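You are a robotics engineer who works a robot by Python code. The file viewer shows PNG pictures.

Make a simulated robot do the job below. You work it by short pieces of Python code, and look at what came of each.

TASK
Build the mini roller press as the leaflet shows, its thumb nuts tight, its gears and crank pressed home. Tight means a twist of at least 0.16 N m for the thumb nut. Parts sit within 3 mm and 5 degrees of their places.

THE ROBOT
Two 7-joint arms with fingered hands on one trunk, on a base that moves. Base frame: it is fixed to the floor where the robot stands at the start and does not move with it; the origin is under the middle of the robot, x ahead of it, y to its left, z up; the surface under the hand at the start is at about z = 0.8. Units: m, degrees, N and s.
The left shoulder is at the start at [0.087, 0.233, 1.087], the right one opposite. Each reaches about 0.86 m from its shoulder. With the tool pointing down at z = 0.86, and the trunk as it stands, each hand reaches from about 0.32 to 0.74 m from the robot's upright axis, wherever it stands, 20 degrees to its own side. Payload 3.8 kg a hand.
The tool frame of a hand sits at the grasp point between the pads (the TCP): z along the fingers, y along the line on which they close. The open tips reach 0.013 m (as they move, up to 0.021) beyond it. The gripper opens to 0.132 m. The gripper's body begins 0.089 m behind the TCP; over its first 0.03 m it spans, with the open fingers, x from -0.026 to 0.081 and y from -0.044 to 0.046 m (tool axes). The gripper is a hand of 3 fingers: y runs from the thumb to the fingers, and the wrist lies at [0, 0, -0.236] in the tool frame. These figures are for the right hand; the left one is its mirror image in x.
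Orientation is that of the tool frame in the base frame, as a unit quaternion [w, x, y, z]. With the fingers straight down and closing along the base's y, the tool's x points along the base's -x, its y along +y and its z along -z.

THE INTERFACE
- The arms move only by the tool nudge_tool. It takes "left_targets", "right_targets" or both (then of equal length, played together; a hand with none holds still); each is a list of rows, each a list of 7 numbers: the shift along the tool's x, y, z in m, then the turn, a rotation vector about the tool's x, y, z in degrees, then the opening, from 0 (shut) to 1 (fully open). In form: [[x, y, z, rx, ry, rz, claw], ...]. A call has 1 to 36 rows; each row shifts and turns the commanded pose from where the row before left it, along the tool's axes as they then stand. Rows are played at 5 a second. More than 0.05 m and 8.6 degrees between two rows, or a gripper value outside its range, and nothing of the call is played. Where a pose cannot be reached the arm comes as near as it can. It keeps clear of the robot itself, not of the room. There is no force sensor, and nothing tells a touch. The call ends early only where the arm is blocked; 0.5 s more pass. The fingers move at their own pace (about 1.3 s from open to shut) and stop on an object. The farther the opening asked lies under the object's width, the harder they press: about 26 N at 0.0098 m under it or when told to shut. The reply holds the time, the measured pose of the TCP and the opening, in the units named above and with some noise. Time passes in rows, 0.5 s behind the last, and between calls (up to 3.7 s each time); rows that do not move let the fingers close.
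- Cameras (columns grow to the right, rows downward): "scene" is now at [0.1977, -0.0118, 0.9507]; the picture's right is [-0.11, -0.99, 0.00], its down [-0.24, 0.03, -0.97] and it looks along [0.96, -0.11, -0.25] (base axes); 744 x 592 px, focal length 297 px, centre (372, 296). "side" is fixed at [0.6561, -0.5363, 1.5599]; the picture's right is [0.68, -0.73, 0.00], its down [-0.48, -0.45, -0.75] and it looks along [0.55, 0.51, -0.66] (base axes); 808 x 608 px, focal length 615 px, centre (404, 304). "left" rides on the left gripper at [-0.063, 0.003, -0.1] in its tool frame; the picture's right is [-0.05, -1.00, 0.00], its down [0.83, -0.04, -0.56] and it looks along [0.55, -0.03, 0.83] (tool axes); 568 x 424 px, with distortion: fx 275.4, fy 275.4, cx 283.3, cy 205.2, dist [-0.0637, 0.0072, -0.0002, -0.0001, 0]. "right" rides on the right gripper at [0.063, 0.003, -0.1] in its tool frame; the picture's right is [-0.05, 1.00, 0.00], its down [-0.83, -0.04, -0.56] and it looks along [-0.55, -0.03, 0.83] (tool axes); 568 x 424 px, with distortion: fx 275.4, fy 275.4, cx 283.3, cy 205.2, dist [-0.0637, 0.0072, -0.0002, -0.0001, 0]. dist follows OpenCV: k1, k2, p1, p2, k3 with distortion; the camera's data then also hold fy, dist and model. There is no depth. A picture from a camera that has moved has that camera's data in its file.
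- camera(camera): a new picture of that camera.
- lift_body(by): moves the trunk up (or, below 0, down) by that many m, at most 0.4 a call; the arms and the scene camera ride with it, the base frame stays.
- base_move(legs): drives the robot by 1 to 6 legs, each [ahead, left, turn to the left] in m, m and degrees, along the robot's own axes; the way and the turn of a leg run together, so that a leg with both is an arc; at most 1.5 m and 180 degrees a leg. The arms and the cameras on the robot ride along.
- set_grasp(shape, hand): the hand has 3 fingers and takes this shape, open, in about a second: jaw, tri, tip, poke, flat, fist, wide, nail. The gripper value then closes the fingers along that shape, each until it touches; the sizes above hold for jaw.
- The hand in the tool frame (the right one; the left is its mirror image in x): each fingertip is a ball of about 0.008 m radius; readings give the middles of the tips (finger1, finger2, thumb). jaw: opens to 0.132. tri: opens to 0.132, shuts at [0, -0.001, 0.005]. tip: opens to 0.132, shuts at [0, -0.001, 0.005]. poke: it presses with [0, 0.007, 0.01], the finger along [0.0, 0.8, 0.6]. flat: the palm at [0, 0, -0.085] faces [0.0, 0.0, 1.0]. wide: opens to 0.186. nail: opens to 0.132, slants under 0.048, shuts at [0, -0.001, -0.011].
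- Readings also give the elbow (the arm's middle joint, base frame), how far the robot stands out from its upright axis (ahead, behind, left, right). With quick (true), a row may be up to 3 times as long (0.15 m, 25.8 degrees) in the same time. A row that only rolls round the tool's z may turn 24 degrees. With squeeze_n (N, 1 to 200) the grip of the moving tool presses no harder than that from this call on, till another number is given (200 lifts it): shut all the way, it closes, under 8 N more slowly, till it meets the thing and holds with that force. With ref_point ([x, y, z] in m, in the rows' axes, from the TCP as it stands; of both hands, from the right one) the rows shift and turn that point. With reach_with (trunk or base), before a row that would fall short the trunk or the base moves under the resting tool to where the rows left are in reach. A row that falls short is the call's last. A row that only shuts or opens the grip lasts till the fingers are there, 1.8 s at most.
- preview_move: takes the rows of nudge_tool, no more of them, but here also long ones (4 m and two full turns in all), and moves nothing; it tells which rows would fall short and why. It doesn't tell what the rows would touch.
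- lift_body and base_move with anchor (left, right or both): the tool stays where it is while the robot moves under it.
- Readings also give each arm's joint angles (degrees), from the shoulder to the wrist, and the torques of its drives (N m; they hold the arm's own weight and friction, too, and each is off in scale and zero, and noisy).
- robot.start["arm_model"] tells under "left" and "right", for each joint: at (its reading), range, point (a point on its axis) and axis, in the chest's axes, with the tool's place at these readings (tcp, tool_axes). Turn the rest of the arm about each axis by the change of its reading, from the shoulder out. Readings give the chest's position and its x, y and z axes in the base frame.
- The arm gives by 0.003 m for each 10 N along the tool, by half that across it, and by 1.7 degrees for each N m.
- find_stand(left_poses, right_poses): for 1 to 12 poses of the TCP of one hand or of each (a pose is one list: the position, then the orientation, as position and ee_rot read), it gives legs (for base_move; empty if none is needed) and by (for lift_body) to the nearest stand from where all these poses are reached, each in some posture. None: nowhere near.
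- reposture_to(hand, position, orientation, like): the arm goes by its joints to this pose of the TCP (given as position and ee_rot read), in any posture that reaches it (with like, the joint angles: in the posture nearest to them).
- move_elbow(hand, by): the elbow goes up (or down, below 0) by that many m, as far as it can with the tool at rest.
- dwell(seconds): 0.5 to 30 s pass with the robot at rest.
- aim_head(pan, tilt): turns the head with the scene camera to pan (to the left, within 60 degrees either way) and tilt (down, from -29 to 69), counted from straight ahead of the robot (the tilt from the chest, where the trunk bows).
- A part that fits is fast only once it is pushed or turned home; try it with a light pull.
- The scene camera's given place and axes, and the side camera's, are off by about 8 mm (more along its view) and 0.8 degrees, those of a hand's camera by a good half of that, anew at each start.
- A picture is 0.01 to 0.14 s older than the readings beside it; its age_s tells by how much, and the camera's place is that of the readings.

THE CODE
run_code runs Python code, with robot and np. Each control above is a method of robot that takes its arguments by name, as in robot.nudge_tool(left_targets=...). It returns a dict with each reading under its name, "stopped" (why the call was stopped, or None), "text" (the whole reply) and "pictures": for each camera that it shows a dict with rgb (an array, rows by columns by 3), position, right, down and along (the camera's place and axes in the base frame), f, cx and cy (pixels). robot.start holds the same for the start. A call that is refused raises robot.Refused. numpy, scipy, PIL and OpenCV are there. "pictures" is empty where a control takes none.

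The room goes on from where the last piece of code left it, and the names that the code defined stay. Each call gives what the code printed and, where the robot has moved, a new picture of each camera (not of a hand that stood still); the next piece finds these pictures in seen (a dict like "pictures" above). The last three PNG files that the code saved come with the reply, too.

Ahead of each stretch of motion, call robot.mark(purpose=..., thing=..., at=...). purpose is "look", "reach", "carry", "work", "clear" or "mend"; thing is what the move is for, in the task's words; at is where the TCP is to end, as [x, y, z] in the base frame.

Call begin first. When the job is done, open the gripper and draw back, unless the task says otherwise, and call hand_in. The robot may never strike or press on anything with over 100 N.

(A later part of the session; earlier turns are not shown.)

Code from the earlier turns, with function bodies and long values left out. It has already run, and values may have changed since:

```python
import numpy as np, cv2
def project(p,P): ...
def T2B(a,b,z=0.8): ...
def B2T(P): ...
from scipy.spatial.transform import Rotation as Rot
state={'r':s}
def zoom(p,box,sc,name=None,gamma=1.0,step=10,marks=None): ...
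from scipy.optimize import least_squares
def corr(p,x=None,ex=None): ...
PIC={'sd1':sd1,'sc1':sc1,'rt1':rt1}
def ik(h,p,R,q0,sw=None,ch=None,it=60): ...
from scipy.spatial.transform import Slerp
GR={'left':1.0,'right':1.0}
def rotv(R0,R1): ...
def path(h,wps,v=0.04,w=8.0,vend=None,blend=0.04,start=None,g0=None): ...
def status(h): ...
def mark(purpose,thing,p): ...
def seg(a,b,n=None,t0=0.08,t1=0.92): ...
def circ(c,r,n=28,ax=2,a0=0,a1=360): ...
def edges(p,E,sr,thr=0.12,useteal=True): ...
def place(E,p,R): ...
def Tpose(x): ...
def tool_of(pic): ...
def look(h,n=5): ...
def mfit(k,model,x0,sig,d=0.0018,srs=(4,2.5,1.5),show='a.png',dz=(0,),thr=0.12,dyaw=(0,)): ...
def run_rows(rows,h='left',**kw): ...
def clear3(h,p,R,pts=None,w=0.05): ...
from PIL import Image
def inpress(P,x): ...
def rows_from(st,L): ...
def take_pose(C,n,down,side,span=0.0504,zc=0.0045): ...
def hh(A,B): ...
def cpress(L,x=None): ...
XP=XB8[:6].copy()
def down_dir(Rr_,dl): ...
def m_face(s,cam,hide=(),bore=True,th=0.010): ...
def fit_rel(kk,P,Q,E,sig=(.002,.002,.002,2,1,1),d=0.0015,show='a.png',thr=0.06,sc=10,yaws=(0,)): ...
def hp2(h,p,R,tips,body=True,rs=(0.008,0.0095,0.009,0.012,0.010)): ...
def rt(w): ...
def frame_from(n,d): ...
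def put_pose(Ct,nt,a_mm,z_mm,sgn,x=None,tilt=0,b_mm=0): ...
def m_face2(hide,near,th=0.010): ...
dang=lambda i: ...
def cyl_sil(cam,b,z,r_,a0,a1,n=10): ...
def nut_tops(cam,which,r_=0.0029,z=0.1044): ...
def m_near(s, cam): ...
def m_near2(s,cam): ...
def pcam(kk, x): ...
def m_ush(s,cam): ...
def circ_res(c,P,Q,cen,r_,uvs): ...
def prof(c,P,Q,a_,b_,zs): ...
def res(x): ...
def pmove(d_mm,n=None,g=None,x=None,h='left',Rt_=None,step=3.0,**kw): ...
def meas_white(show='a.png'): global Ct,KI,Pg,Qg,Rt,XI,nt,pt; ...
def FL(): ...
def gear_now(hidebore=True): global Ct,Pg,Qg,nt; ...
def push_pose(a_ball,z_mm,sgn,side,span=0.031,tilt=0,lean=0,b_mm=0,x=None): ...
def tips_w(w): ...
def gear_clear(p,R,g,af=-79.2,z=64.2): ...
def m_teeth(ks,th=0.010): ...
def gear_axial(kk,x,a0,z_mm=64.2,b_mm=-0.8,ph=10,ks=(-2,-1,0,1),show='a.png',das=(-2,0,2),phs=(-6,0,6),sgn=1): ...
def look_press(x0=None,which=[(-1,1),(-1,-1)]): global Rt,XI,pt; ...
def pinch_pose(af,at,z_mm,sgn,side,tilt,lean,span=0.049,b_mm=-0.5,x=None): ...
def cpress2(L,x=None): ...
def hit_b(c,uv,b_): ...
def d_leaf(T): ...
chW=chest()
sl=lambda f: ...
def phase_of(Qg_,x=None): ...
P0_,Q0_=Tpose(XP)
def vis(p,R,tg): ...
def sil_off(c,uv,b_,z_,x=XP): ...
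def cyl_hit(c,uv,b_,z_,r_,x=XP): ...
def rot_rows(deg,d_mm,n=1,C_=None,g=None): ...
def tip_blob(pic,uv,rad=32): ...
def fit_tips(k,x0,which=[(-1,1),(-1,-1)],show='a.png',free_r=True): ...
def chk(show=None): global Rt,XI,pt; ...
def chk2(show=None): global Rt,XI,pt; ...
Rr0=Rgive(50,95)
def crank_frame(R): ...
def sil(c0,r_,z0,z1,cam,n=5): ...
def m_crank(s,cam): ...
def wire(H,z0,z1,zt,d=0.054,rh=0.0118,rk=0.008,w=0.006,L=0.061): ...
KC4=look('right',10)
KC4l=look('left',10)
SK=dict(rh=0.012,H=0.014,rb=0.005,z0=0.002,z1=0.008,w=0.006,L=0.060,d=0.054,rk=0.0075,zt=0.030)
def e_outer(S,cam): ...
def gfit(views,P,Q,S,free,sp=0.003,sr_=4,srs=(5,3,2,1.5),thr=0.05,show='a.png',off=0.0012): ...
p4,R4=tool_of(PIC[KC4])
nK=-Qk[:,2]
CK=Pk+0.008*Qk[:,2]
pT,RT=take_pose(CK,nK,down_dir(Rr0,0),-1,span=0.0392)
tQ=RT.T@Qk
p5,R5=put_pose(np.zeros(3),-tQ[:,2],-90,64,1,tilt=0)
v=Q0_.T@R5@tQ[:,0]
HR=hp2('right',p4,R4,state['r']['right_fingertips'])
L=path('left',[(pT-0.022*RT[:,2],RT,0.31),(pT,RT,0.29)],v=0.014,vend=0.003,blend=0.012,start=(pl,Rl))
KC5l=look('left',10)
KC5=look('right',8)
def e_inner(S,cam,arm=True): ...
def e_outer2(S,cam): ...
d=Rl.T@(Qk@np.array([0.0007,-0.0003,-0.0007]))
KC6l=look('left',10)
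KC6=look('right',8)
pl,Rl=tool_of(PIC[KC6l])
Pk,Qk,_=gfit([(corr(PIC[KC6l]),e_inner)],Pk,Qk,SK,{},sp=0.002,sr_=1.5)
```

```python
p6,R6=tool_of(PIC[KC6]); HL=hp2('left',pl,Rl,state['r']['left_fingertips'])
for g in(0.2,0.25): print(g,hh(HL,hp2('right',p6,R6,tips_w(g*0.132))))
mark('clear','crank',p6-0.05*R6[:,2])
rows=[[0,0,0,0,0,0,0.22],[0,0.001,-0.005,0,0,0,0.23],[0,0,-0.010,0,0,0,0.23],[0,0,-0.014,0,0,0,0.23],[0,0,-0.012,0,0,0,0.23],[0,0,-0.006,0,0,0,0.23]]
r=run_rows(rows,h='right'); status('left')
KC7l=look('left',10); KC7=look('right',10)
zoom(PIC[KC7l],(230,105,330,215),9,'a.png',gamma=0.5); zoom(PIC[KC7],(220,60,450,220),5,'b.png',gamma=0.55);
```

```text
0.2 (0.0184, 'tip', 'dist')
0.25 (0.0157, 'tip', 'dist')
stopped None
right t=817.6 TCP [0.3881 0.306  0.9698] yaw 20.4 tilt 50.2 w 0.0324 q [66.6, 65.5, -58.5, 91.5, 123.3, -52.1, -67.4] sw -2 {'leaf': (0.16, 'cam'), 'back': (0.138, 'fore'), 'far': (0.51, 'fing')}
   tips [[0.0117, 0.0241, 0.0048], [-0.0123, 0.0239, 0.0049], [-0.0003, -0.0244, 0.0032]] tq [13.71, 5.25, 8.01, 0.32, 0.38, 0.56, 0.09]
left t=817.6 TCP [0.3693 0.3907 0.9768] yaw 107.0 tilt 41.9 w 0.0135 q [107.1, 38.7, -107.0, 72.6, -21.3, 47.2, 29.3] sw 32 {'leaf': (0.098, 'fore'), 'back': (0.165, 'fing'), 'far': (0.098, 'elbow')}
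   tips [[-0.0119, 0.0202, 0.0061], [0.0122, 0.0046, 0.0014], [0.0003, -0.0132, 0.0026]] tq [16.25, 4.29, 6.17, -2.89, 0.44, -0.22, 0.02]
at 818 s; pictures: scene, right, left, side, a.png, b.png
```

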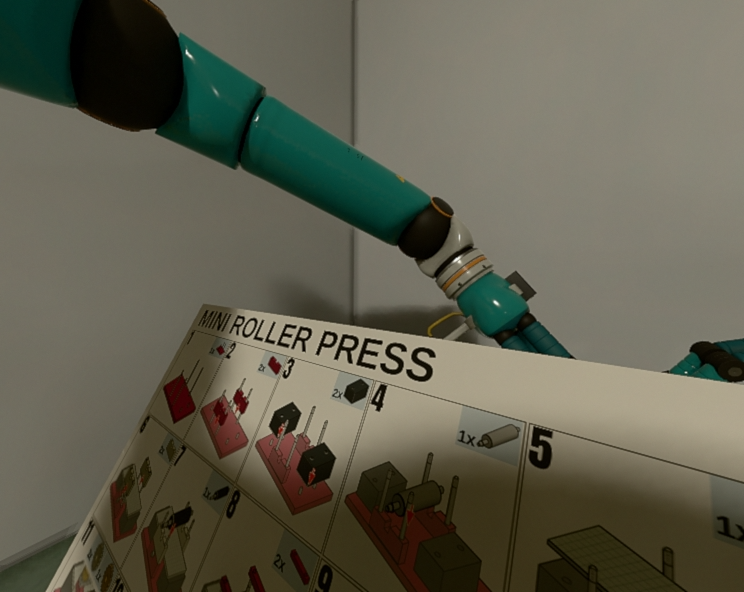

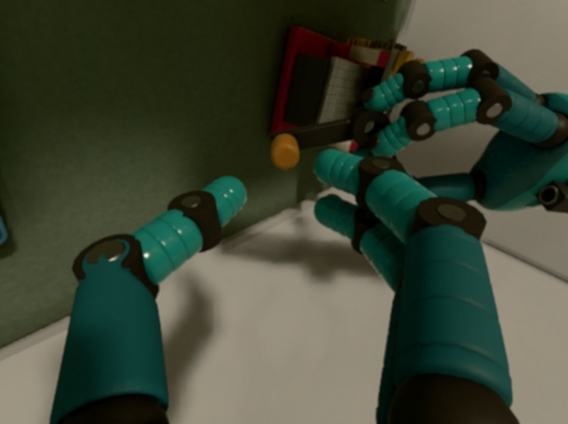

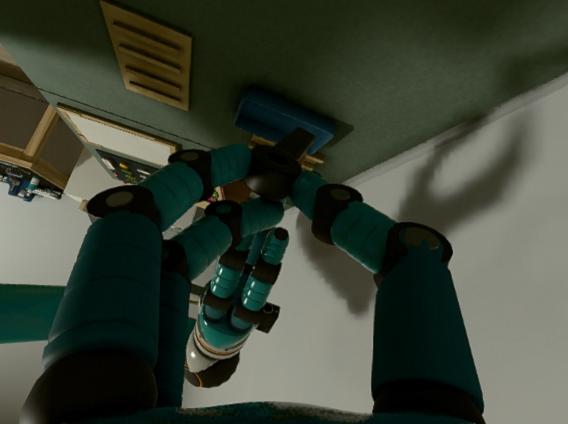

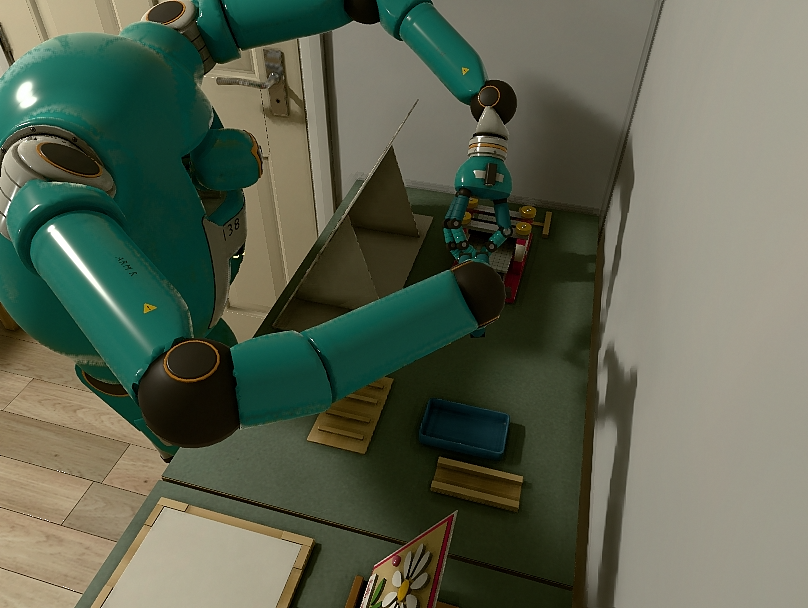

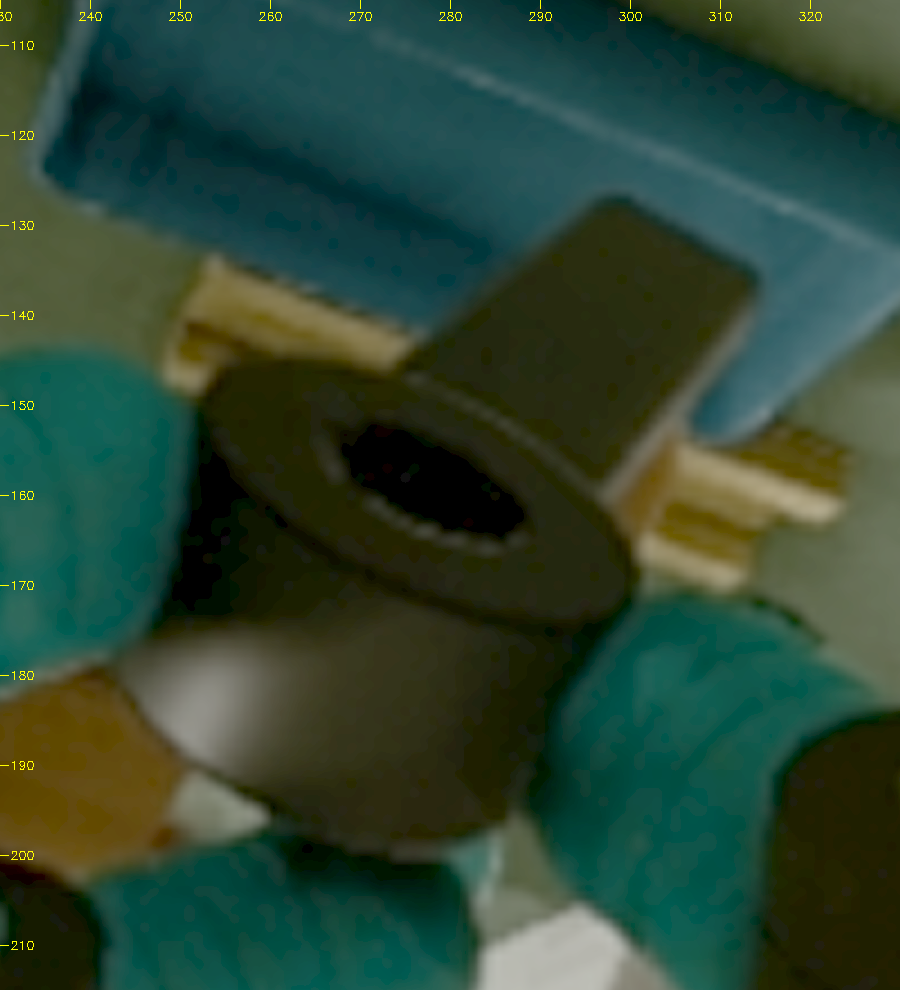

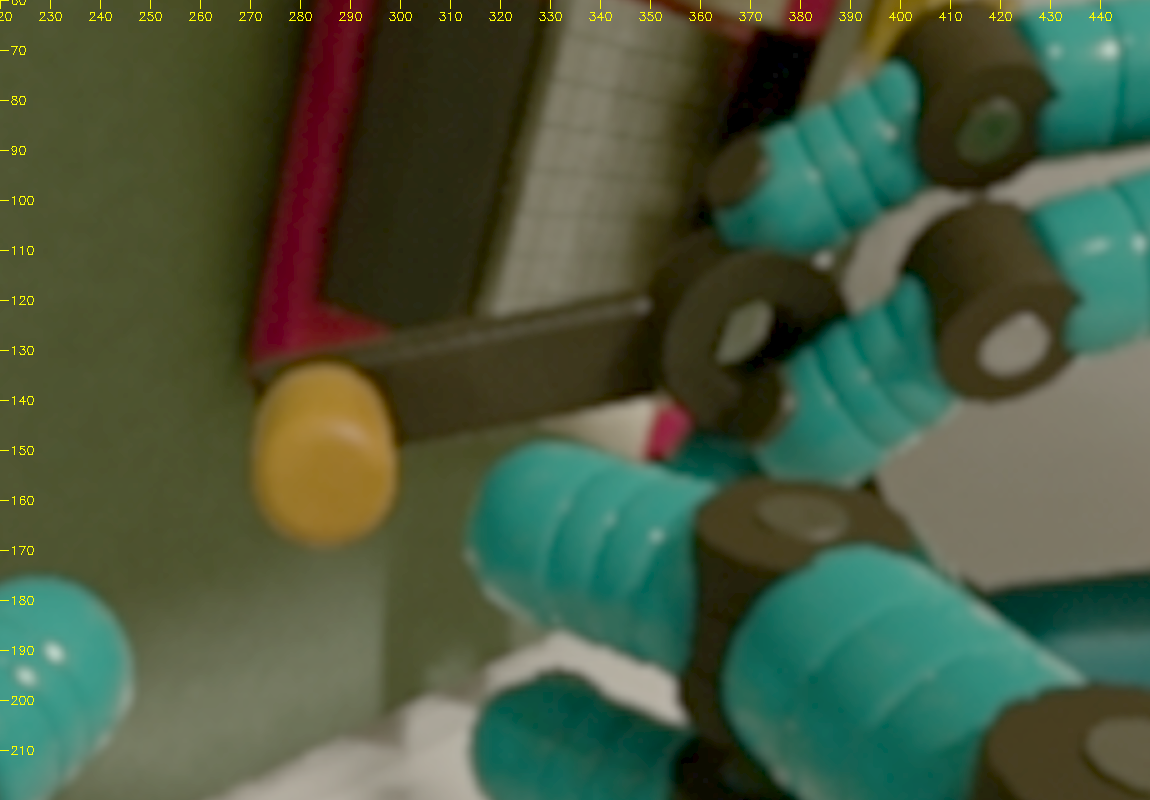

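```python
def e_in2(S,cam):
    az=np.degrees(np.arctan2(cam[1],cam[0]))
    E=[circ((0,0,0),S['rh'],36),circ((0,0,0),S['rb'],16),circ((0,0,S['H']),S['rh'],12,2,az-60,az+60)]
    E+=[seg([0.026,sg*S['w'],S['z0']],[S['L'],sg*S['w'],S['z0']],7) for sg in(1,-1)]+[seg([S['L'],-S['w'],S['z0']],[S['L'],S['w'],S['z0']],6,0.15,0.85)]
    return np.vstack(E)
def e_out3(S,cam):
    sg=np.sign(cam[1]); azk=np.degrees(np.arctan2(cam[1],cam[0]-S['d']))
    return np.vstack([circ((0,0,S['H']),S['rh'],10,2,-130,10),circ((0,0,S['H']),S['rb'],6,2,-150,0),circ((S['d'],0,S['zt']),S['rk'],10,2,azk+100,azk+260),seg([0.016,-sg*S['w'],S['z1']],[0.044,-sg*S['w'],S['z1']],8),seg([0.016,sg*S['w'],S['z0']],[0.046,sg*S['w'],S['z0']],8)])
pl,Rl=tool_of(PIC[KC7l]); cl=corr(PIC[KC7l]); cR=corr(PIC[KC7]); best=None
Qs=Qk@Rot.from_euler('z',4,degrees=True).as_matrix(); Qs2=Qk@Rot.from_euler('z',-4,degrees=True).as_matrix()
for Q_ in(Qs,Qs2): print(project(cl,(Pk+Q_@np.array([0.06,0,0.002]))[None]))
Q_=min((Qs,Qs2),key=lambda Q_:np.linalg.norm(project(cl,(Pk+Q_@np.array([0.06,0,0.002]))[None])[0]-[306,131]))
P7,Q7,_=gfit([(cl,e_in2)],Pk,Q_,SK,{},sp=0.002,sr_=3,show=None)
print((Rl.T@(P7-pl)*1000).round(2),(Rl.T@Q7).round(3).tolist())
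P7,Q7,S7=gfit([(cl,e_in2),(cR,e_out3)],P7,Q7,SK,dict(z0=0.002,z1=0.002,L=0.002,zt=0.002,rb=0.0003,w=0.0005,rk=0.0005),sp=0.002,sr_=3,srs=(4,3,2,1.5,1.2),off=0.002)
print((Rl.T@(P7-pl)*1000).round(2),(Rl.T@Q7).round(3).tolist())
```

```text
[[307.58333165 132.98079735]]
[[295.22342006 127.5932077 ]]
{} sd pos [0.39 0.32 0.21] rot [0.7 0.2 0.2] offs [] med 0.27
[-13.2    0.87   7.16] [[0.06, 0.374, 0.925], [-0.307, -0.875, 0.374], [0.95, -0.306, 0.062]]
{'z0': (np.float64(1.6), np.float64(0.6)), 'z1': (np.float64(9.9), np.float64(0.8)), 'L': (np.float64(60.6), np.float64(1.8)), 'zt': (np.float64(32.4), np.float64(1.4)), 'rb': (np.float64(5.0), np.float64(0.1)), 'w': (np.float64(6.3), np.float64(0.1)), 'rk': (np.float64(8.4), np.float64(0.2))} sd pos [0.36 0.3  0.19] rot [0.5 0.4 0.2] offs [array([-0.6, -1.6, -0.7])] med 0.20
[-13.32   0.92   7.18] [[0.071, 0.385, 0.92], [-0.306, -0.87, 0.388], [0.949, -0.309, 0.057]]
at 818 s; pictures: a.png
```

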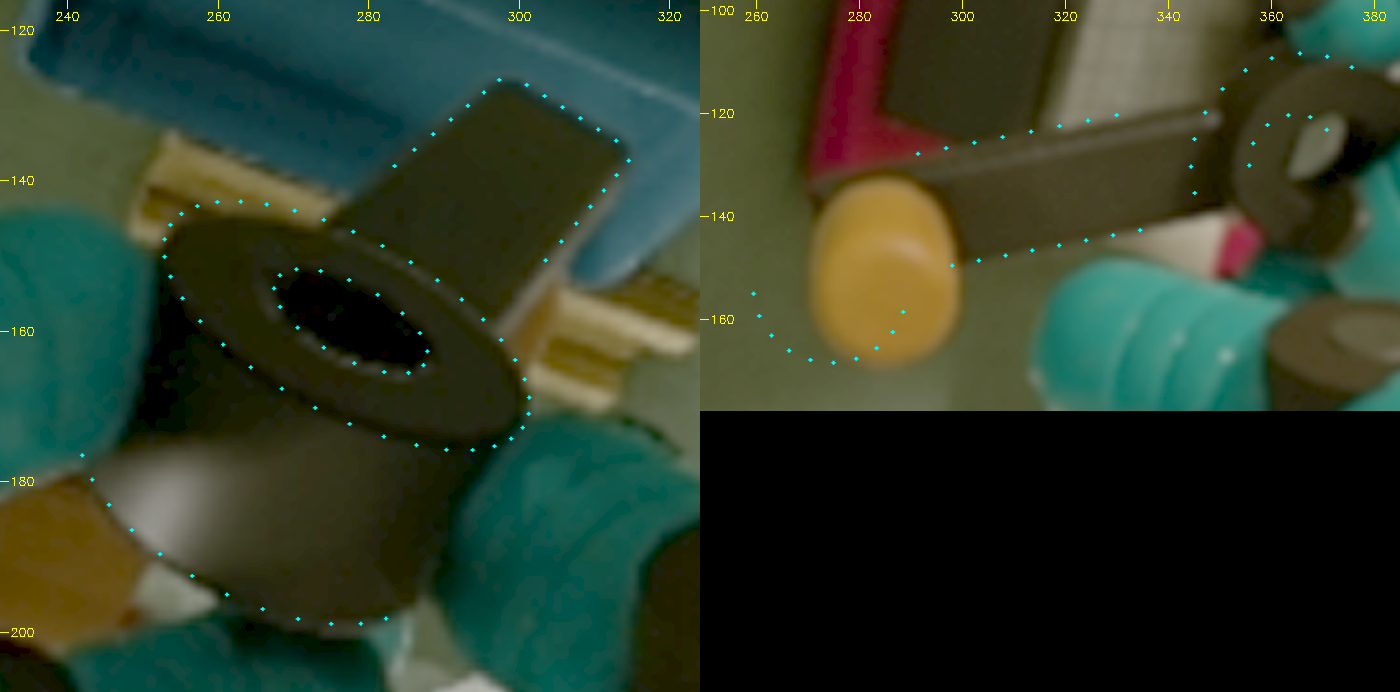

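```python
SK.update(z0=0.002,z1=0.009,L=0.061,zt=0.033,rk=0.008,rb=0.0051)
def ptfit(obs,P,Q,sr_=5):
    def res(y):
        P1=P+y[:3]/1000; Q1=Q@Rot.from_rotvec(np.radians(y[3:])).as_matrix()
        return np.concatenate([project(c,(P1+Q1@np.array(m))[None])[0]-uv for c,m,uv in obs]+[y[3:]/sr_*0.5])
    so=least_squares(res,np.zeros(6)); print(so.fun.round(1)); return P+so.x[:3]/1000,Q@Rot.from_rotvec(np.radians(so.x[3:])).as_matrix()
obs=[(cl,(0,0,0),(276.8,159.2)),(cl,(0.061,0,0.002),(306.3,131.2)),(cR,(0,0,0.0134),(370.3,127.7)),(cR,(0.055,0,0.033),(285,155))]
P8,Q8=ptfit(obs,P7,Q7); print((Rl.T@(P8-pl)*1000).round(2),(Rl.T@Q8).round(3).tolist())
P8,Q8,S8=gfit([(cl,e_in2),(cR,e_out3)],P8,Q8,SK,dict(z0=0.001,z1=0.002,L=0.002,zt=0.002,rb=0.0003,w=0.0005,rk=0.0005,rh=0.0003),sp=0.002,sr_=3,srs=(2,1.5,1.2),off=0.001)
print((Rl.T@(P8-pl)*1000).round(2),(Rl.T@Q8).round(3).tolist())
zoom(PIC[KC7],(330,60,450,180),8,'b.png',gamma=0.6,marks=project(cR,np.array([pl+Rl@np.array(t) for t in state['r']['left_fingertips']])));
```

```text
[ 0.3 -0.4 -0.1  0.2  1.2 -0.2 -0.9  0.2 -0.4 -0.  -0. ]
[-14.66   1.18   3.78] [[0.076, 0.314, 0.947], [-0.297, -0.899, 0.322], [0.952, -0.305, 0.025]]
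{'z0': (np.float64(1.8), np.float64(0.5)), 'z1': (np.float64(8.8), np.float64(0.7)), 'L': (np.float64(61.9), np.float64(1.8)), 'zt': (np.float64(32.8), np.float64(1.0)), 'rb': (np.float64(4.9), np.float64(0.1)), 'w': (np.float64(6.4), np.float64(0.1)), 'rk': (np.float64(8.2), np.float64(0.2)), 'rh': (np.float64(11.3), np.float64(0.1))} sd pos [0.6  0.5  0.35] rot [0.4 0.3 0.2] offs [array([ 1.3, -0.6, -0.3])] med 0.15
[-15.13   0.94   3.51] [[0.082, 0.329, 0.941], [-0.294, -0.894, 0.338], [0.952, -0.304, 0.023]]
at 818 s; pictures: a.png, b.png
```

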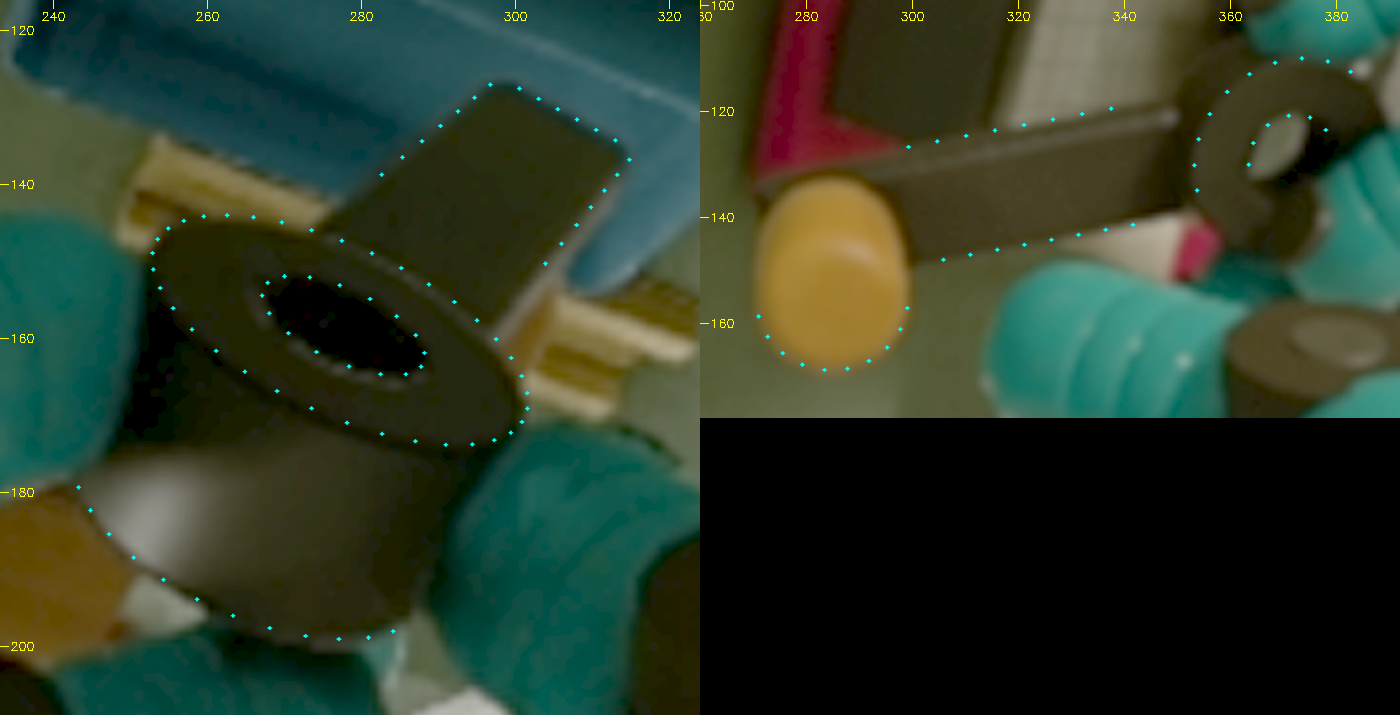

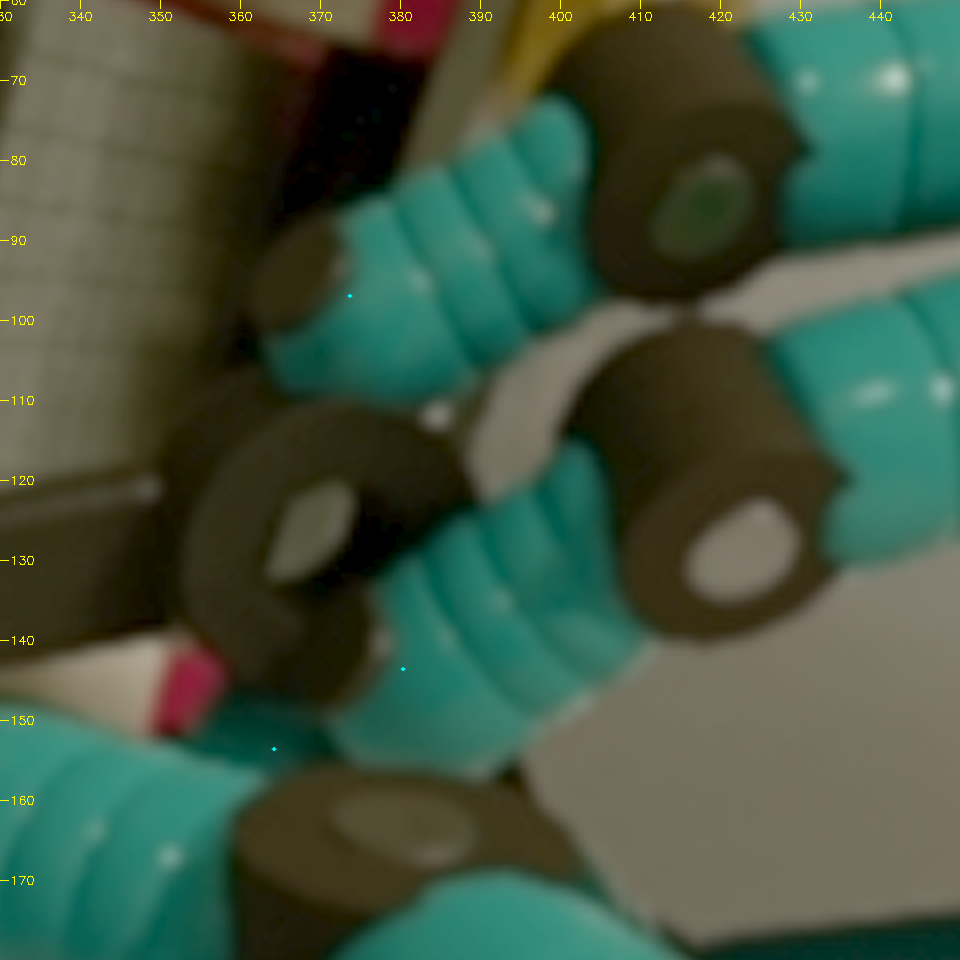

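```python
tK=Rl.T@(P8-pl); tQK=Rl.T@Q8; camT=Rl.T@(cl['position']-pl); tK=camT+(tK-camT)*(0.0047-camT[2])/(tK[2]-camT[2]); nK=-tQK[:,2]; print(tK*1000)
p5,R5=put_pose(tK,nK,-90,64,1,tilt=0); v=Q0_.T@R5@tQK[:,0]; TK=np.degrees(np.arctan2(v[1],-v[2])); print('tilt',TK)
BU,ZU=-0.55,64.2
tipsK=[[-0.012,0.0197,0.0056],[0.0122,0.0046,0.0014],[0,-0.0135,0.0025]]
def crank_s(p,R): return [(p+R@(tK+tQK@np.array(m)),r_,'crank') for m,r_ in[((0.02,0,0.0055),0.007),((0.035,0,0.0055),0.007),((0.055,0,0.0055),0.009),((0.055,0,0.017),0.009),((0.055,0,0.027),0.01)]]
qL=np.array(state['r']['left_joint angles'])
for am in(-101,-93,-80,-75):
    p,R=put_pose(tK,nK,am,ZU,1,tilt=TK,b_mm=BU); q,e,pts=ik('left',p,R,qL,None,chW); H=hp2('left',p,R,tipsK)
    print(am,q.round(0),clear3('left',p,R,pts,0.016),cpress2(H),cpress2([l for l in H if l[2] not in('tip','dl')]),[inpress(p+R@np.array(t),XP).tolist() for t in tipsK])
pA,RA=put_pose(tK,nK,-101,ZU,1,tilt=TK,b_mm=BU); sl=Slerp([0,1],Rot.from_matrix([Rl,RA]))
W=[(T2B(0.325,0.445,0.945),sl(0.45).as_matrix()),(put_pose(tK,nK,-105,78,1,tilt=TK,b_mm=-70)[0],sl(0.92).as_matrix()),put_pose(tK,nK,-104,ZU+1,1,tilt=TK,b_mm=-12),(pA,RA)]
L=path('left',[(a,b,GR['left']) for a,b in W],v=0.018,w=6,blend=0.025,vend=0.003,start=(pl,Rl)); q=qL.copy(); p7,R7=tool_of(PIC[KC7]); HR=hp2('right',p7,R7,tips_w(0.032))
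for i,(pp,RR,g) in enumerate(L):
    q,e,pts=ik('left',pp,RR,q,None,chW); c_=clear3('left',pp,RR,pts,0.016); H=hp2('left',pp,RR,tipsK); K=crank_s(pp,RR); T=B2T(np.array([k[0] for k in K]))
    print(i,inpress(pp+RR@tK,XP),c_['leaf'],cpress2(H),cpress2(K)[:2],round((d_leaf(T)-0.01).min(),3),hh(H+K,HR)[0],round(e,4))
```

```text
[-14.60124415   0.92782127   4.7       ]
tilt -17.691990905324893
-101 [ 118.   40. -127.   98.  -78.   59.  -17.] {'leaf': (0.045, 'hand'), 'back': (0.24, 'cam'), 'far': (0.126, 'elbow'), 'table': (0.065, 'tip')} (0.0124, 'ush', 'tip') (0.0218, 'white', 'dist') [[-109.8, 15.6, 68.6], [-127.4, -7.1, 66.2], [-109.8, -18.9, 60.9]]
-93 [ 117.   40. -126.   95.  -77.   60.  -18.] {'leaf': (0.052, 'hand'), 'back': (0.232, 'cam'), 'far': (0.128, 'elbow'), 'table': (0.065, 'tip')} (0.0065, 'ush', 'tip') (0.015, 'white', 'dist') [[-101.8, 15.6, 68.6], [-119.4, -7.1, 66.2], [-101.8, -18.9, 60.9]]
-80 [ 116.   38. -126.   92.  -76.   61.  -21.] {'leaf': (0.065, 'fore'), 'back': (0.219, 'cam'), 'far': (0.133, 'elbow'), 'table': (0.065, 'tip')} (0.002, 'white', 'dl') (0.0056, 'tie', 'mid') [[-88.8, 15.6, 68.6], [-106.4, -7.1, 66.2], [-88.8, -18.9, 60.9]]
-75 [ 116.   38. -126.   91.  -75.   61.  -22.] {'leaf': (0.068, 'fore'), 'back': (0.214, 'cam'), 'far': (0.135, 'elbow'), 'table': (0.065, 'tip')} (-0.0018, 'white', 'dl') (0.0011, 'tie', 'mid') [[-83.8, 15.6, 68.6], [-101.4, -7.1, 66.2], [-83.8, -18.9, 60.9]]
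0 [  -7.2 -205.6  146.1] (0.11, 'fore') (0.0906, 'nut', 'cam') (0.1408, 'sup') 0.174 0.0349 0.0
1 [ -11.4 -199.4  142.9] (0.112, 'fore') (0.0894, 'nut', 'cam') (0.1336, 'sup') 0.168 0.0417 0.0
2 [ -16.3 -192.2  139.4] (0.114, 'fore') (0.089, 'nut', 'cam') (0.1253, 'sup') 0.161 0.0512 0.0
3 [ -21.  -185.1  135.8] (0.117, 'fore') (0.0894, 'nut', 'cam') (0.117, 'sup') 0.153 0.062 0.0
4 [ -25.7 -178.2  132.4] (0.119, 'knuck') (0.0904, 'nut', 'cam') (0.1085, 'sup') 0.142 0.0736 0.0
5 [ -30.4 -171.3  129. ] (0.116, 'knuck') (0.0919, 'nut', 'cam') (0.0997, 'sup') 0.131 0.0857 0.0
6 [ -35.  -164.6  125.6] (0.113, 'knuck') (0.0931, 'sup', 'tip') (0.0906, 'sup') 0.121 0.0924 0.0
7 [ -39.7 -157.8  122.1] (0.111, 'knuck') (0.0858, 'sup', 'tip') (0.0809, 'sup') 0.112 0.0932 0.0
8 [ -45.2 -149.9  118.2] (0.108, 'knuck') (0.0785, 'sup', 'tip') (0.0698, 'sup') 0.103 0.0959 0.0
9 [ -51.6 -140.8  113.8] (0.105, 'knuck') (0.0715, 'sup', 'tip') (0.0579, 'sup') 0.095 0.101 0.0
10 [ -58.7 -130.8  108.9] (0.102, 'knuck') (0.0659, 'sup', 'tip') (0.0466, 'sup') 0.089 0.1075 0.0
11 [ -65.9 -120.9  104.1] (0.097, 'base') (0.061, 'nut', 'dist') (0.038, 'sup') 0.078 0.1143 0.0
12 [ -73.1 -111.1   99.2] (0.091, 'base') (0.0531, 'nut', 'dist') (0.0341, 'sup') 0.068 0.1224 0.0
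13 [ -80.3 -101.4   94.3] (0.084, 'palm') (0.047, 'nut', 'dist') (0.0353, 'sup') 0.058 0.1318 0.0
14 [-87.6 -91.8  89.4] (0.074, 'brk') (0.043, 'nut', 'dist') (0.0363, 'plate') 0.048 0.1424 0.0
15 [-95.  -82.4  84.6] (0.064, 'brk') (0.0414, 'nut', 'dist') (0.0376, 'plate') 0.04 0.1502 0.0
16 [-101.1  -72.    79.9] (0.055, 'hand') (0.0401, 'tie', 'tip') (0.0394, 'plate') 0.032 0.1575 0.0
17 [-104.5  -59.    75.7] (0.047, 'hand') (0.0369, 'white', 'tip') (0.0401, 'plate') 0.027 0.1677 0.0
18 [-105.1  -43.3   71.9] (0.044, 'hand') (0.0256, 'ush', 'tip') (0.0343, 'white') 0.023 0.1799 0.0
19 [-104.5  -27.    68.4] (0.043, 'hand') (0.0149, 'ush', 'tip') (0.0245, 'ush') 0.02 0.1926 0.0
20 [-104.   -14.2   65.7] (0.041, 'hand') (0.012, 'ush', 'tip') (0.0173, 'ush') 0.019 0.2016 0.0
21 [-102.2   -5.3   64.6] (0.043, 'hand') (0.0115, 'ush', 'tip') (0.0138, 'ush') 0.019 0.2078 0.0
22 [-101.    -0.6   64.2] (0.045, 'hand') (0.0124, 'ush', 'tip') (0.0127, 'ush') 0.02 0.211 0.0
at 818 s; pictures: none, as the robot has not moved
```

```python
mark('carry','crank',put_pose(tK,nK,-78,ZU,1,tilt=TK,b_mm=BU)[0])
r=run_rows(rows_from((pl,Rl),L)); tq0=np.array(state['r']['left_joint torques'])
KD1=look('left',12); KD1r=look('right',10); pt,Rt=tool_of(PIC[KD1]); print(inpress(pt+Rt@tK,XP))
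pts=[P0_+Q0_@np.array(v)/1000 for v in [(-93.5,BU,ZU),(-56,-29,104.4),(-56,29,104.4)]]+[pt+Rt@tK]
zoom(PIC[KD1],(220,90,360,215),9,'a.png',gamma=0.5,marks=project(corr(PIC[KD1]),np.array(pts)))
zoom(PIC[KD1r],(300,0,440,90),9,'b.png',gamma=0.6,marks=project(corr(PIC[KD1r]),np.array(pts)));
```

```text
stopped None
left t=822.8 TCP [0.2633 0.6053 0.8824] yaw 18.4 tilt 17.8 w 0.0135 q [117.7, 39.9, -127.2, 97.5, -77.6, 58.8, -16.9] sw 50 {'leaf': (0.035, 'hand'), 'back': (0.239, 'cam'), 'far': (0.104, 'elbow')}
   tips [[-0.0118, 0.0185, 0.0055], [0.0123, 0.0061, 0.0013], [-0.0004, -0.0136, 0.0034]] tq [14.68, 3.27, 4.31, -2.67, -0.15, 0.19, 0.05]
[-100.5   -1.3   64.8]
at 823 s; pictures: scene, left, side, a.png, b.png
```

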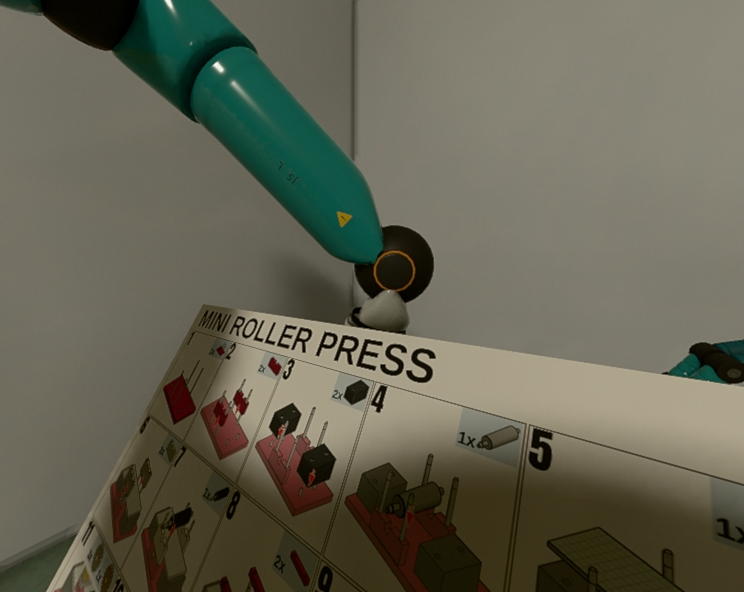

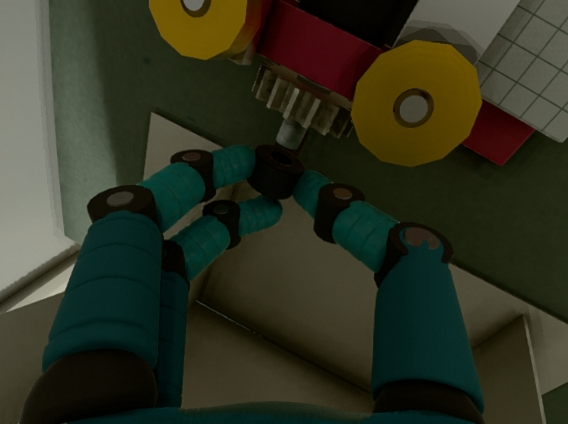

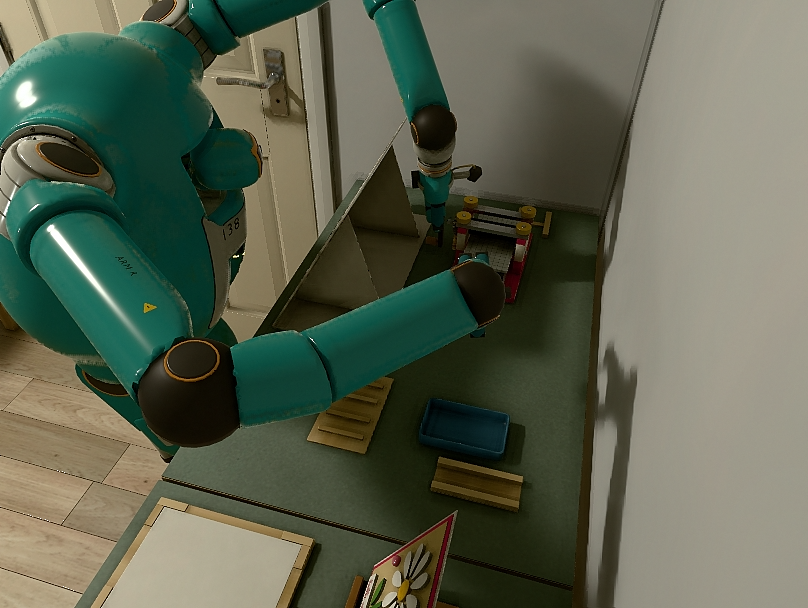

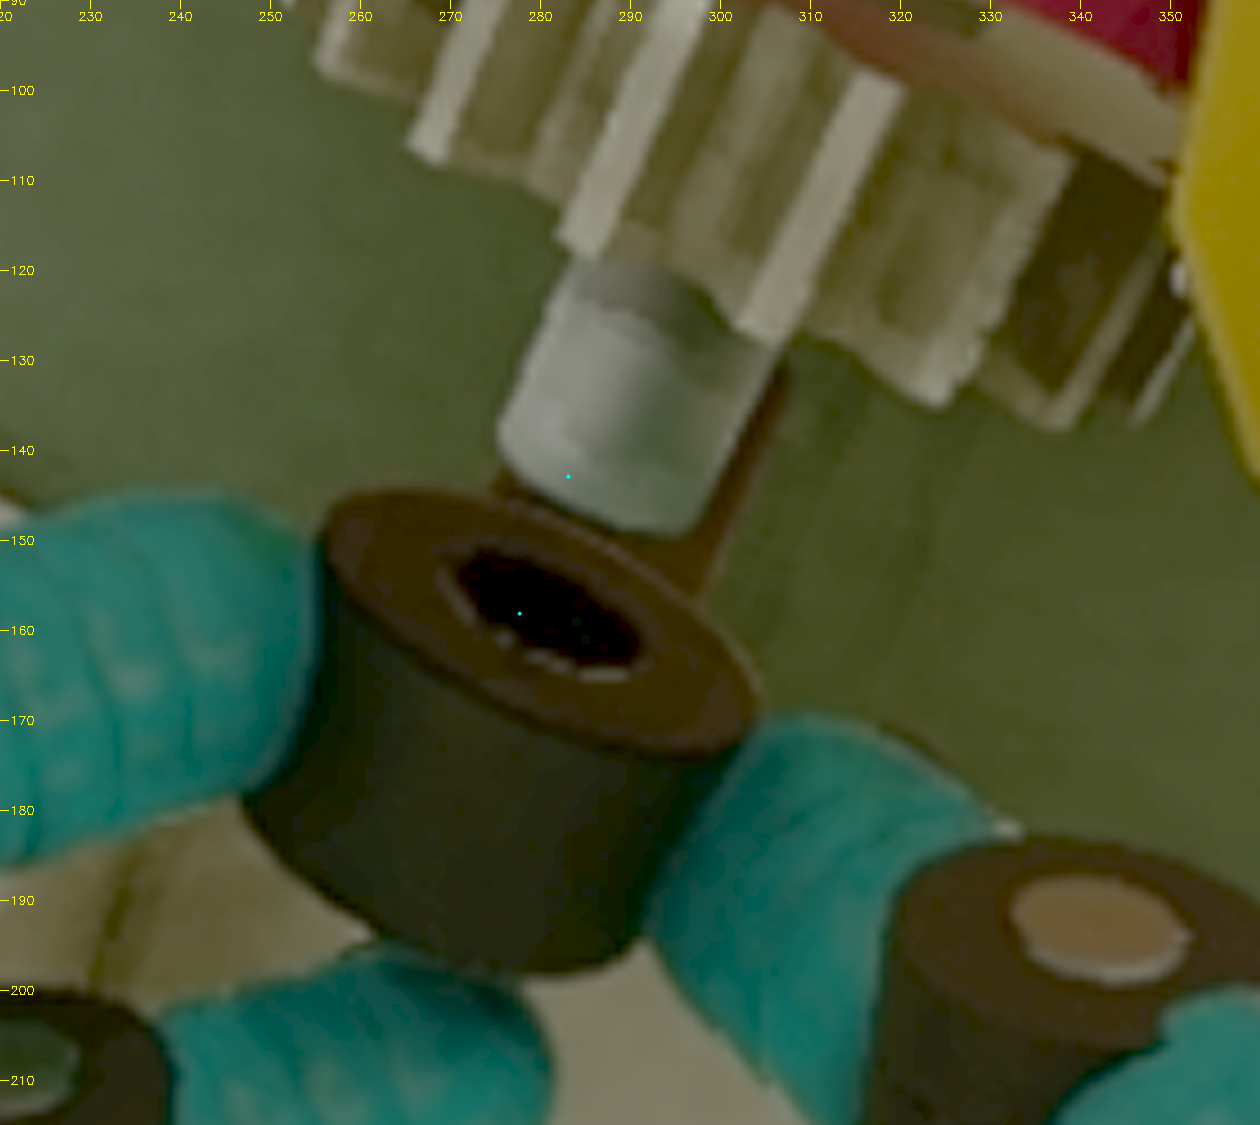

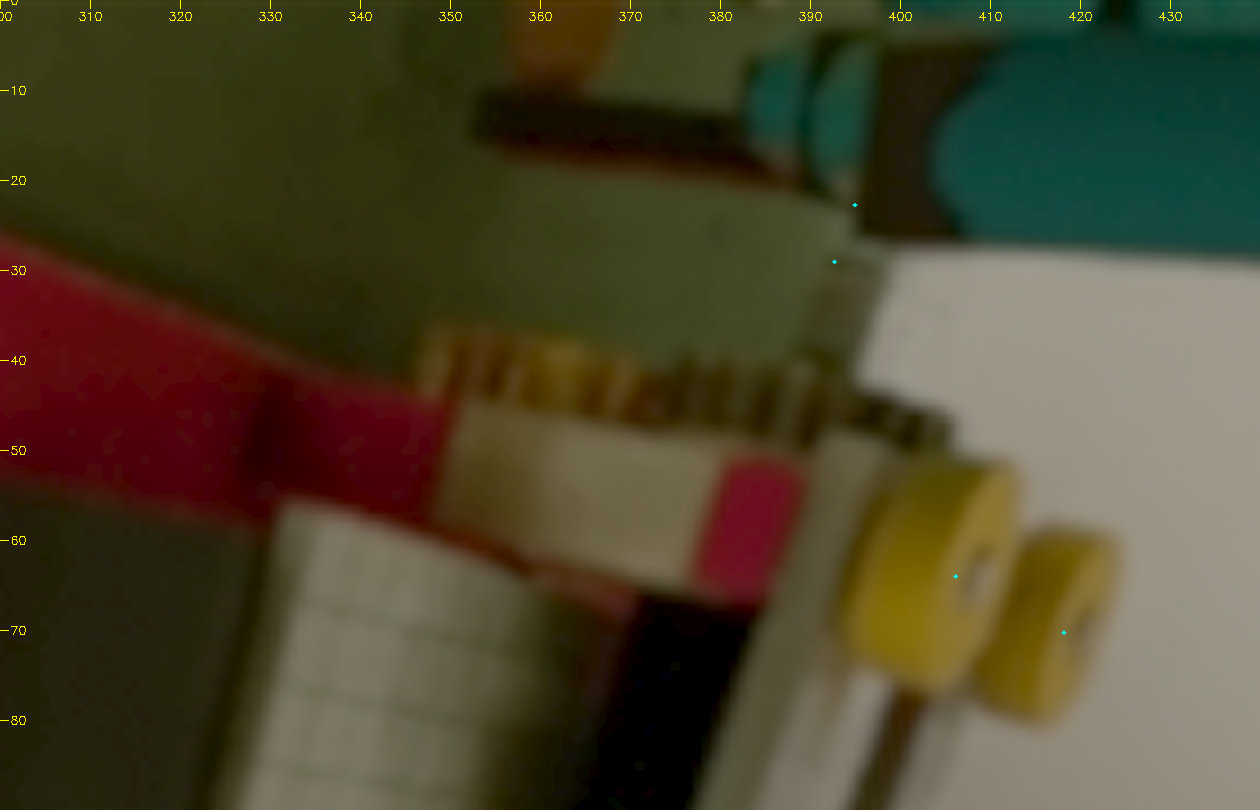

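```python
cD=corr(PIC[KD1]); SK.update(rh=0.01143,rb=0.005,z0=0.0018,L=0.062)
def e_in3(S,cam):
    az=np.degrees(np.arctan2(cam[1],cam[0]))
    return np.vstack([circ((0,0,0),S['rh'],30,2,35,325),circ((0,0,0),S['rh'],4,2,-25,25),circ((0,0,0),S['rb'],16),circ((0,0,S['H']),S['rh'],12,2,az-60,az+60)])
def refit_crank(k,show='a.png'):
    p_,R_=tool_of(PIC[k]); c=corr(PIC[k]); best=None
    for dy in(-0.0015,0,0.0015):
        P=p_+R_@(tK+[0,dy,0]); Q=R_@tQK
        import io,contextlib
        with contextlib.redirect_stdout(io.StringIO()): P1,Q1,_=gfit([(c,e_in3)],P,Q,SK,{},sp=0.001,sr_=1.5,srs=(2.5,1.5,1.2),show=None,thr=0.04)
        E=place(e_in3(SK,Q1.T@(c['position']-P1)),P1,Q1); m=edges(c,E,1.5,0.04,useteal=False); s=(np.abs(((project(c,E[:,:3])-m[0])*m[1]).sum(1))[m[2]]<0.5).sum()
        if best is None or s>best[0]: best=(s,P1,Q1)
    P1,Q1,_=gfit([(c,e_in3)],best[1],best[2],SK,{},sp=0.001,sr_=1.5,srs=(1.2,),show=show,thr=0.04)
    print('in tool',(R_.T@(P1-p_)*1000).round(2),(R_.T@Q1).round(3).tolist(),best[0]); return P1,Q1
Pa,Qa=refit_crank(KC7l,None); Pb,Qb=refit_crank(KD1)
XI=mfit(KD1,lambda s,c:nut_tops(c,[(-1,1),(-1,-1)]),list(XP),[.002,.002,.0006,0.3,0,0],d=0.0012,dz=(0,),srs=(4,3,2,1.5),show='b.png',thr=0.07)
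print('hub',inpress(Pb,XI),(Tpose(XI)[1].T@Qb).round(3).tolist())
im=PIC[KD1]['rgb'].astype(float).sum(2)
for v in(126,130,134,137): print(v,[(u,int(im[v,u])) for u in range(274,284)])
for v in(134,138,142,145): print(v,[(u,int(im[v,u])) for u in range(297,307)])
```

```text
{} sd pos [0.32 0.26 0.18] rot [0.4 0.3 1.5] offs [] med 0.20
in tool [-14.58   0.97   4.69] [[0.09, 0.328, 0.941], [-0.29, -0.895, 0.339], [0.953, -0.304, 0.015]] 44
{} sd pos [0.06 0.19 0.37] rot [0.4 0.3 1.5] offs [] med 0.22
in tool [-14.81  -0.32   4.44] [[0.125, 0.336, 0.934], [-0.278, -0.891, 0.358], [0.953, -0.304, -0.018]] 47
fit [0.3781, 0.6062, 0.8172, -2.169, 0.0, 0.0] 
  sd [0.0, 0.0001, 0.0001, 0.0889, 0.0, 0.0] n 21 / 32 med|e| 0.38
hub [-99.7  -0.8  64. ] [[-0.044, -0.011, -0.999], [-0.001, -1.0, 0.011], [-0.999, 0.001, 0.044]]
126 [(274, 54), (275, 54), (276, 50), (277, 52), (278, 50), (279, 45), (280, 84), (281, 185), (282, 225), (283, 201)]
130 [(274, 49), (275, 52), (276, 49), (277, 46), (278, 89), (279, 191), (280, 238), (281, 226), (282, 220), (283, 221)]
134 [(274, 54), (275, 46), (276, 52), (277, 128), (278, 228), (279, 233), (280, 228), (281, 221), (282, 216), (283, 216)]
137 [(274, 50), (275, 75), (276, 190), (277, 216), (278, 222), (279, 231), (280, 237), (281, 248), (282, 239), (283, 209)]
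134 [(297, 78), (298, 80), (299, 87), (300, 92), (301, 89), (302, 102), (303, 121), (304, 70), (305, 16), (306, 13)]
138 [(297, 83), (298, 90), (299, 98), (300, 110), (301, 129), (302, 61), (303, 14), (304, 15), (305, 19), (306, 35)]
142 [(297, 74), (298, 81), (299, 96), (300, 64), (301, 15), (302, 15), (303, 21), (304, 37), (305, 45), (306, 39)]
145 [(297, 80), (298, 76), (299, 31), (300, 15), (301, 18), (302, 23), (303, 39), (304, 46), (305, 42), (306, 41)]
at 823 s; pictures: a.png, b.png
```

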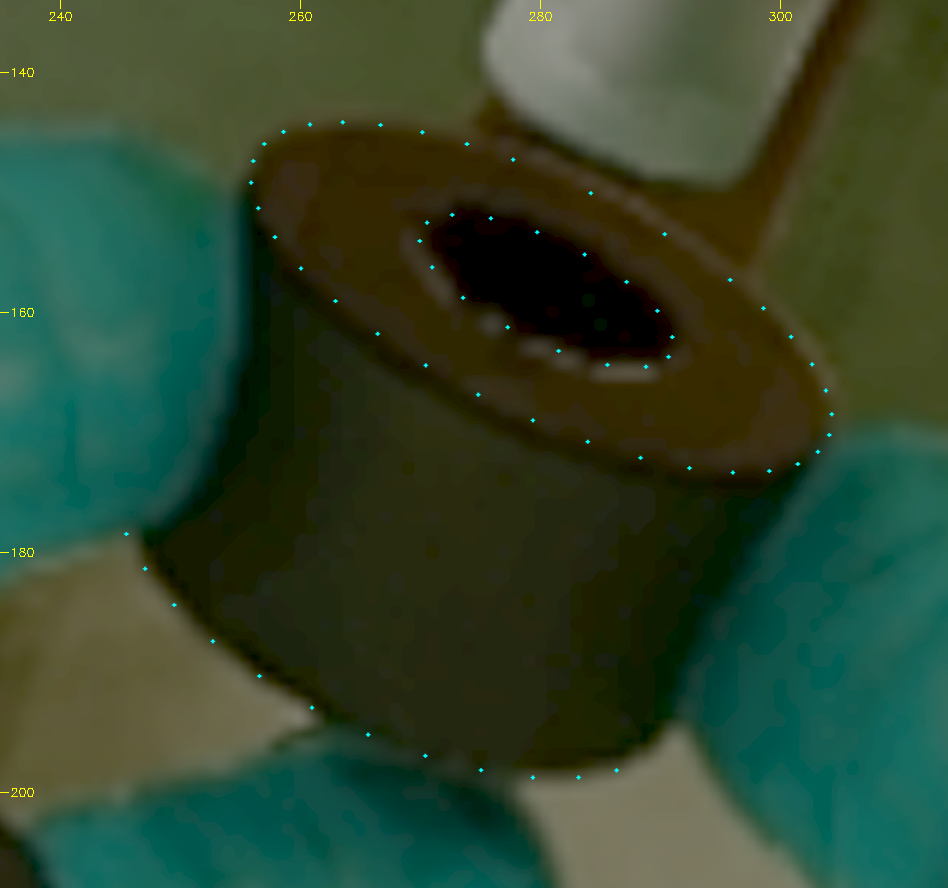

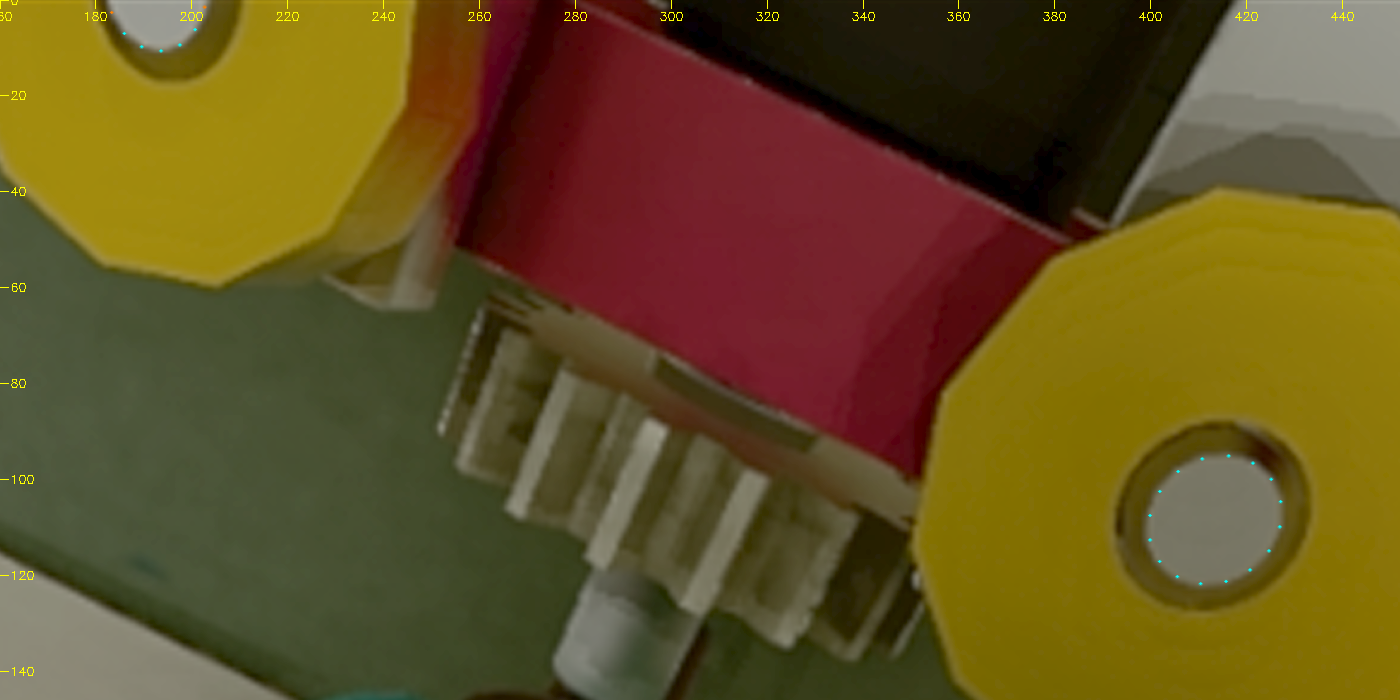

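```python
for uv in[(280.4,126),(278.4,130),(276.9,134),(275.4,137),(303.9,134),(301.9,138),(300.2,142),(298.7,145)]: print(uv,sil_off(cD,uv,BU,ZU,XI))
hb=inpress(Pb,XI); print('hub lateral',sil_off(cD,project(cD,Pb[None])[0],BU,ZU,XI))
print('shaft end',cyl_hit(cD,(284,146.6),BU,ZU,4.9,XI),cyl_hit(cD,(290,149),BU,ZU,4.9,XI))
cr_=corr(PIC[KD1r]); offr=np.array([408.6,63.8])-project(cr_,(P0_+Q0_@np.array([-0.056,-0.029,0.1044]))[None])[0]
ims=[]
for Q_ in(Rt@tQK,Qb):
    Wp=Pb+np.vstack([seg([0.012,sg*0.0064,z],[0.062,sg*0.0064,z],12,0,1) for sg in(1,-1) for z in(0.0018,0.009)]+[seg([0.047,0,0.009],[0.047,0,0.03],5),seg([0.063,0,0.009],[0.063,0,0.03],5)])[:,:3]@Q_.T
    ims.append(zoom(cr_,(340,0,420,36),16,None,gamma=0.5,marks=project(cr_,Wp)+offr))
Image.fromarray(np.vstack(ims)).save('a.png')
```

```text
(280.4, 126) (-5.27, array([-0.98, -0.19]), -86.8)
(278.4, 130) (-5.37, array([-0.98, -0.19]), -88.7)
(276.9, 134) (-5.29, array([-0.98, -0.19]), -90.5)
(275.4, 137) (-5.37, array([-0.98, -0.19]), -91.9)
(303.9, 134) (4.75, array([-0.99, -0.1 ]), -85.6)
(301.9, 138) (4.73, array([-0.99, -0.1 ]), -87.5)
(300.2, 142) (4.82, array([-0.99, -0.1 ]), -89.3)
(298.7, 145) (4.8, array([-0.99, -0.1 ]), -90.7)
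hub lateral (0.24, array([-0.99, -0.14]), -99.6)
shaft end [-92.3  -0.8  69.1] [-92.4  -3.3  68.2]
at 823 s; pictures: a.png
```

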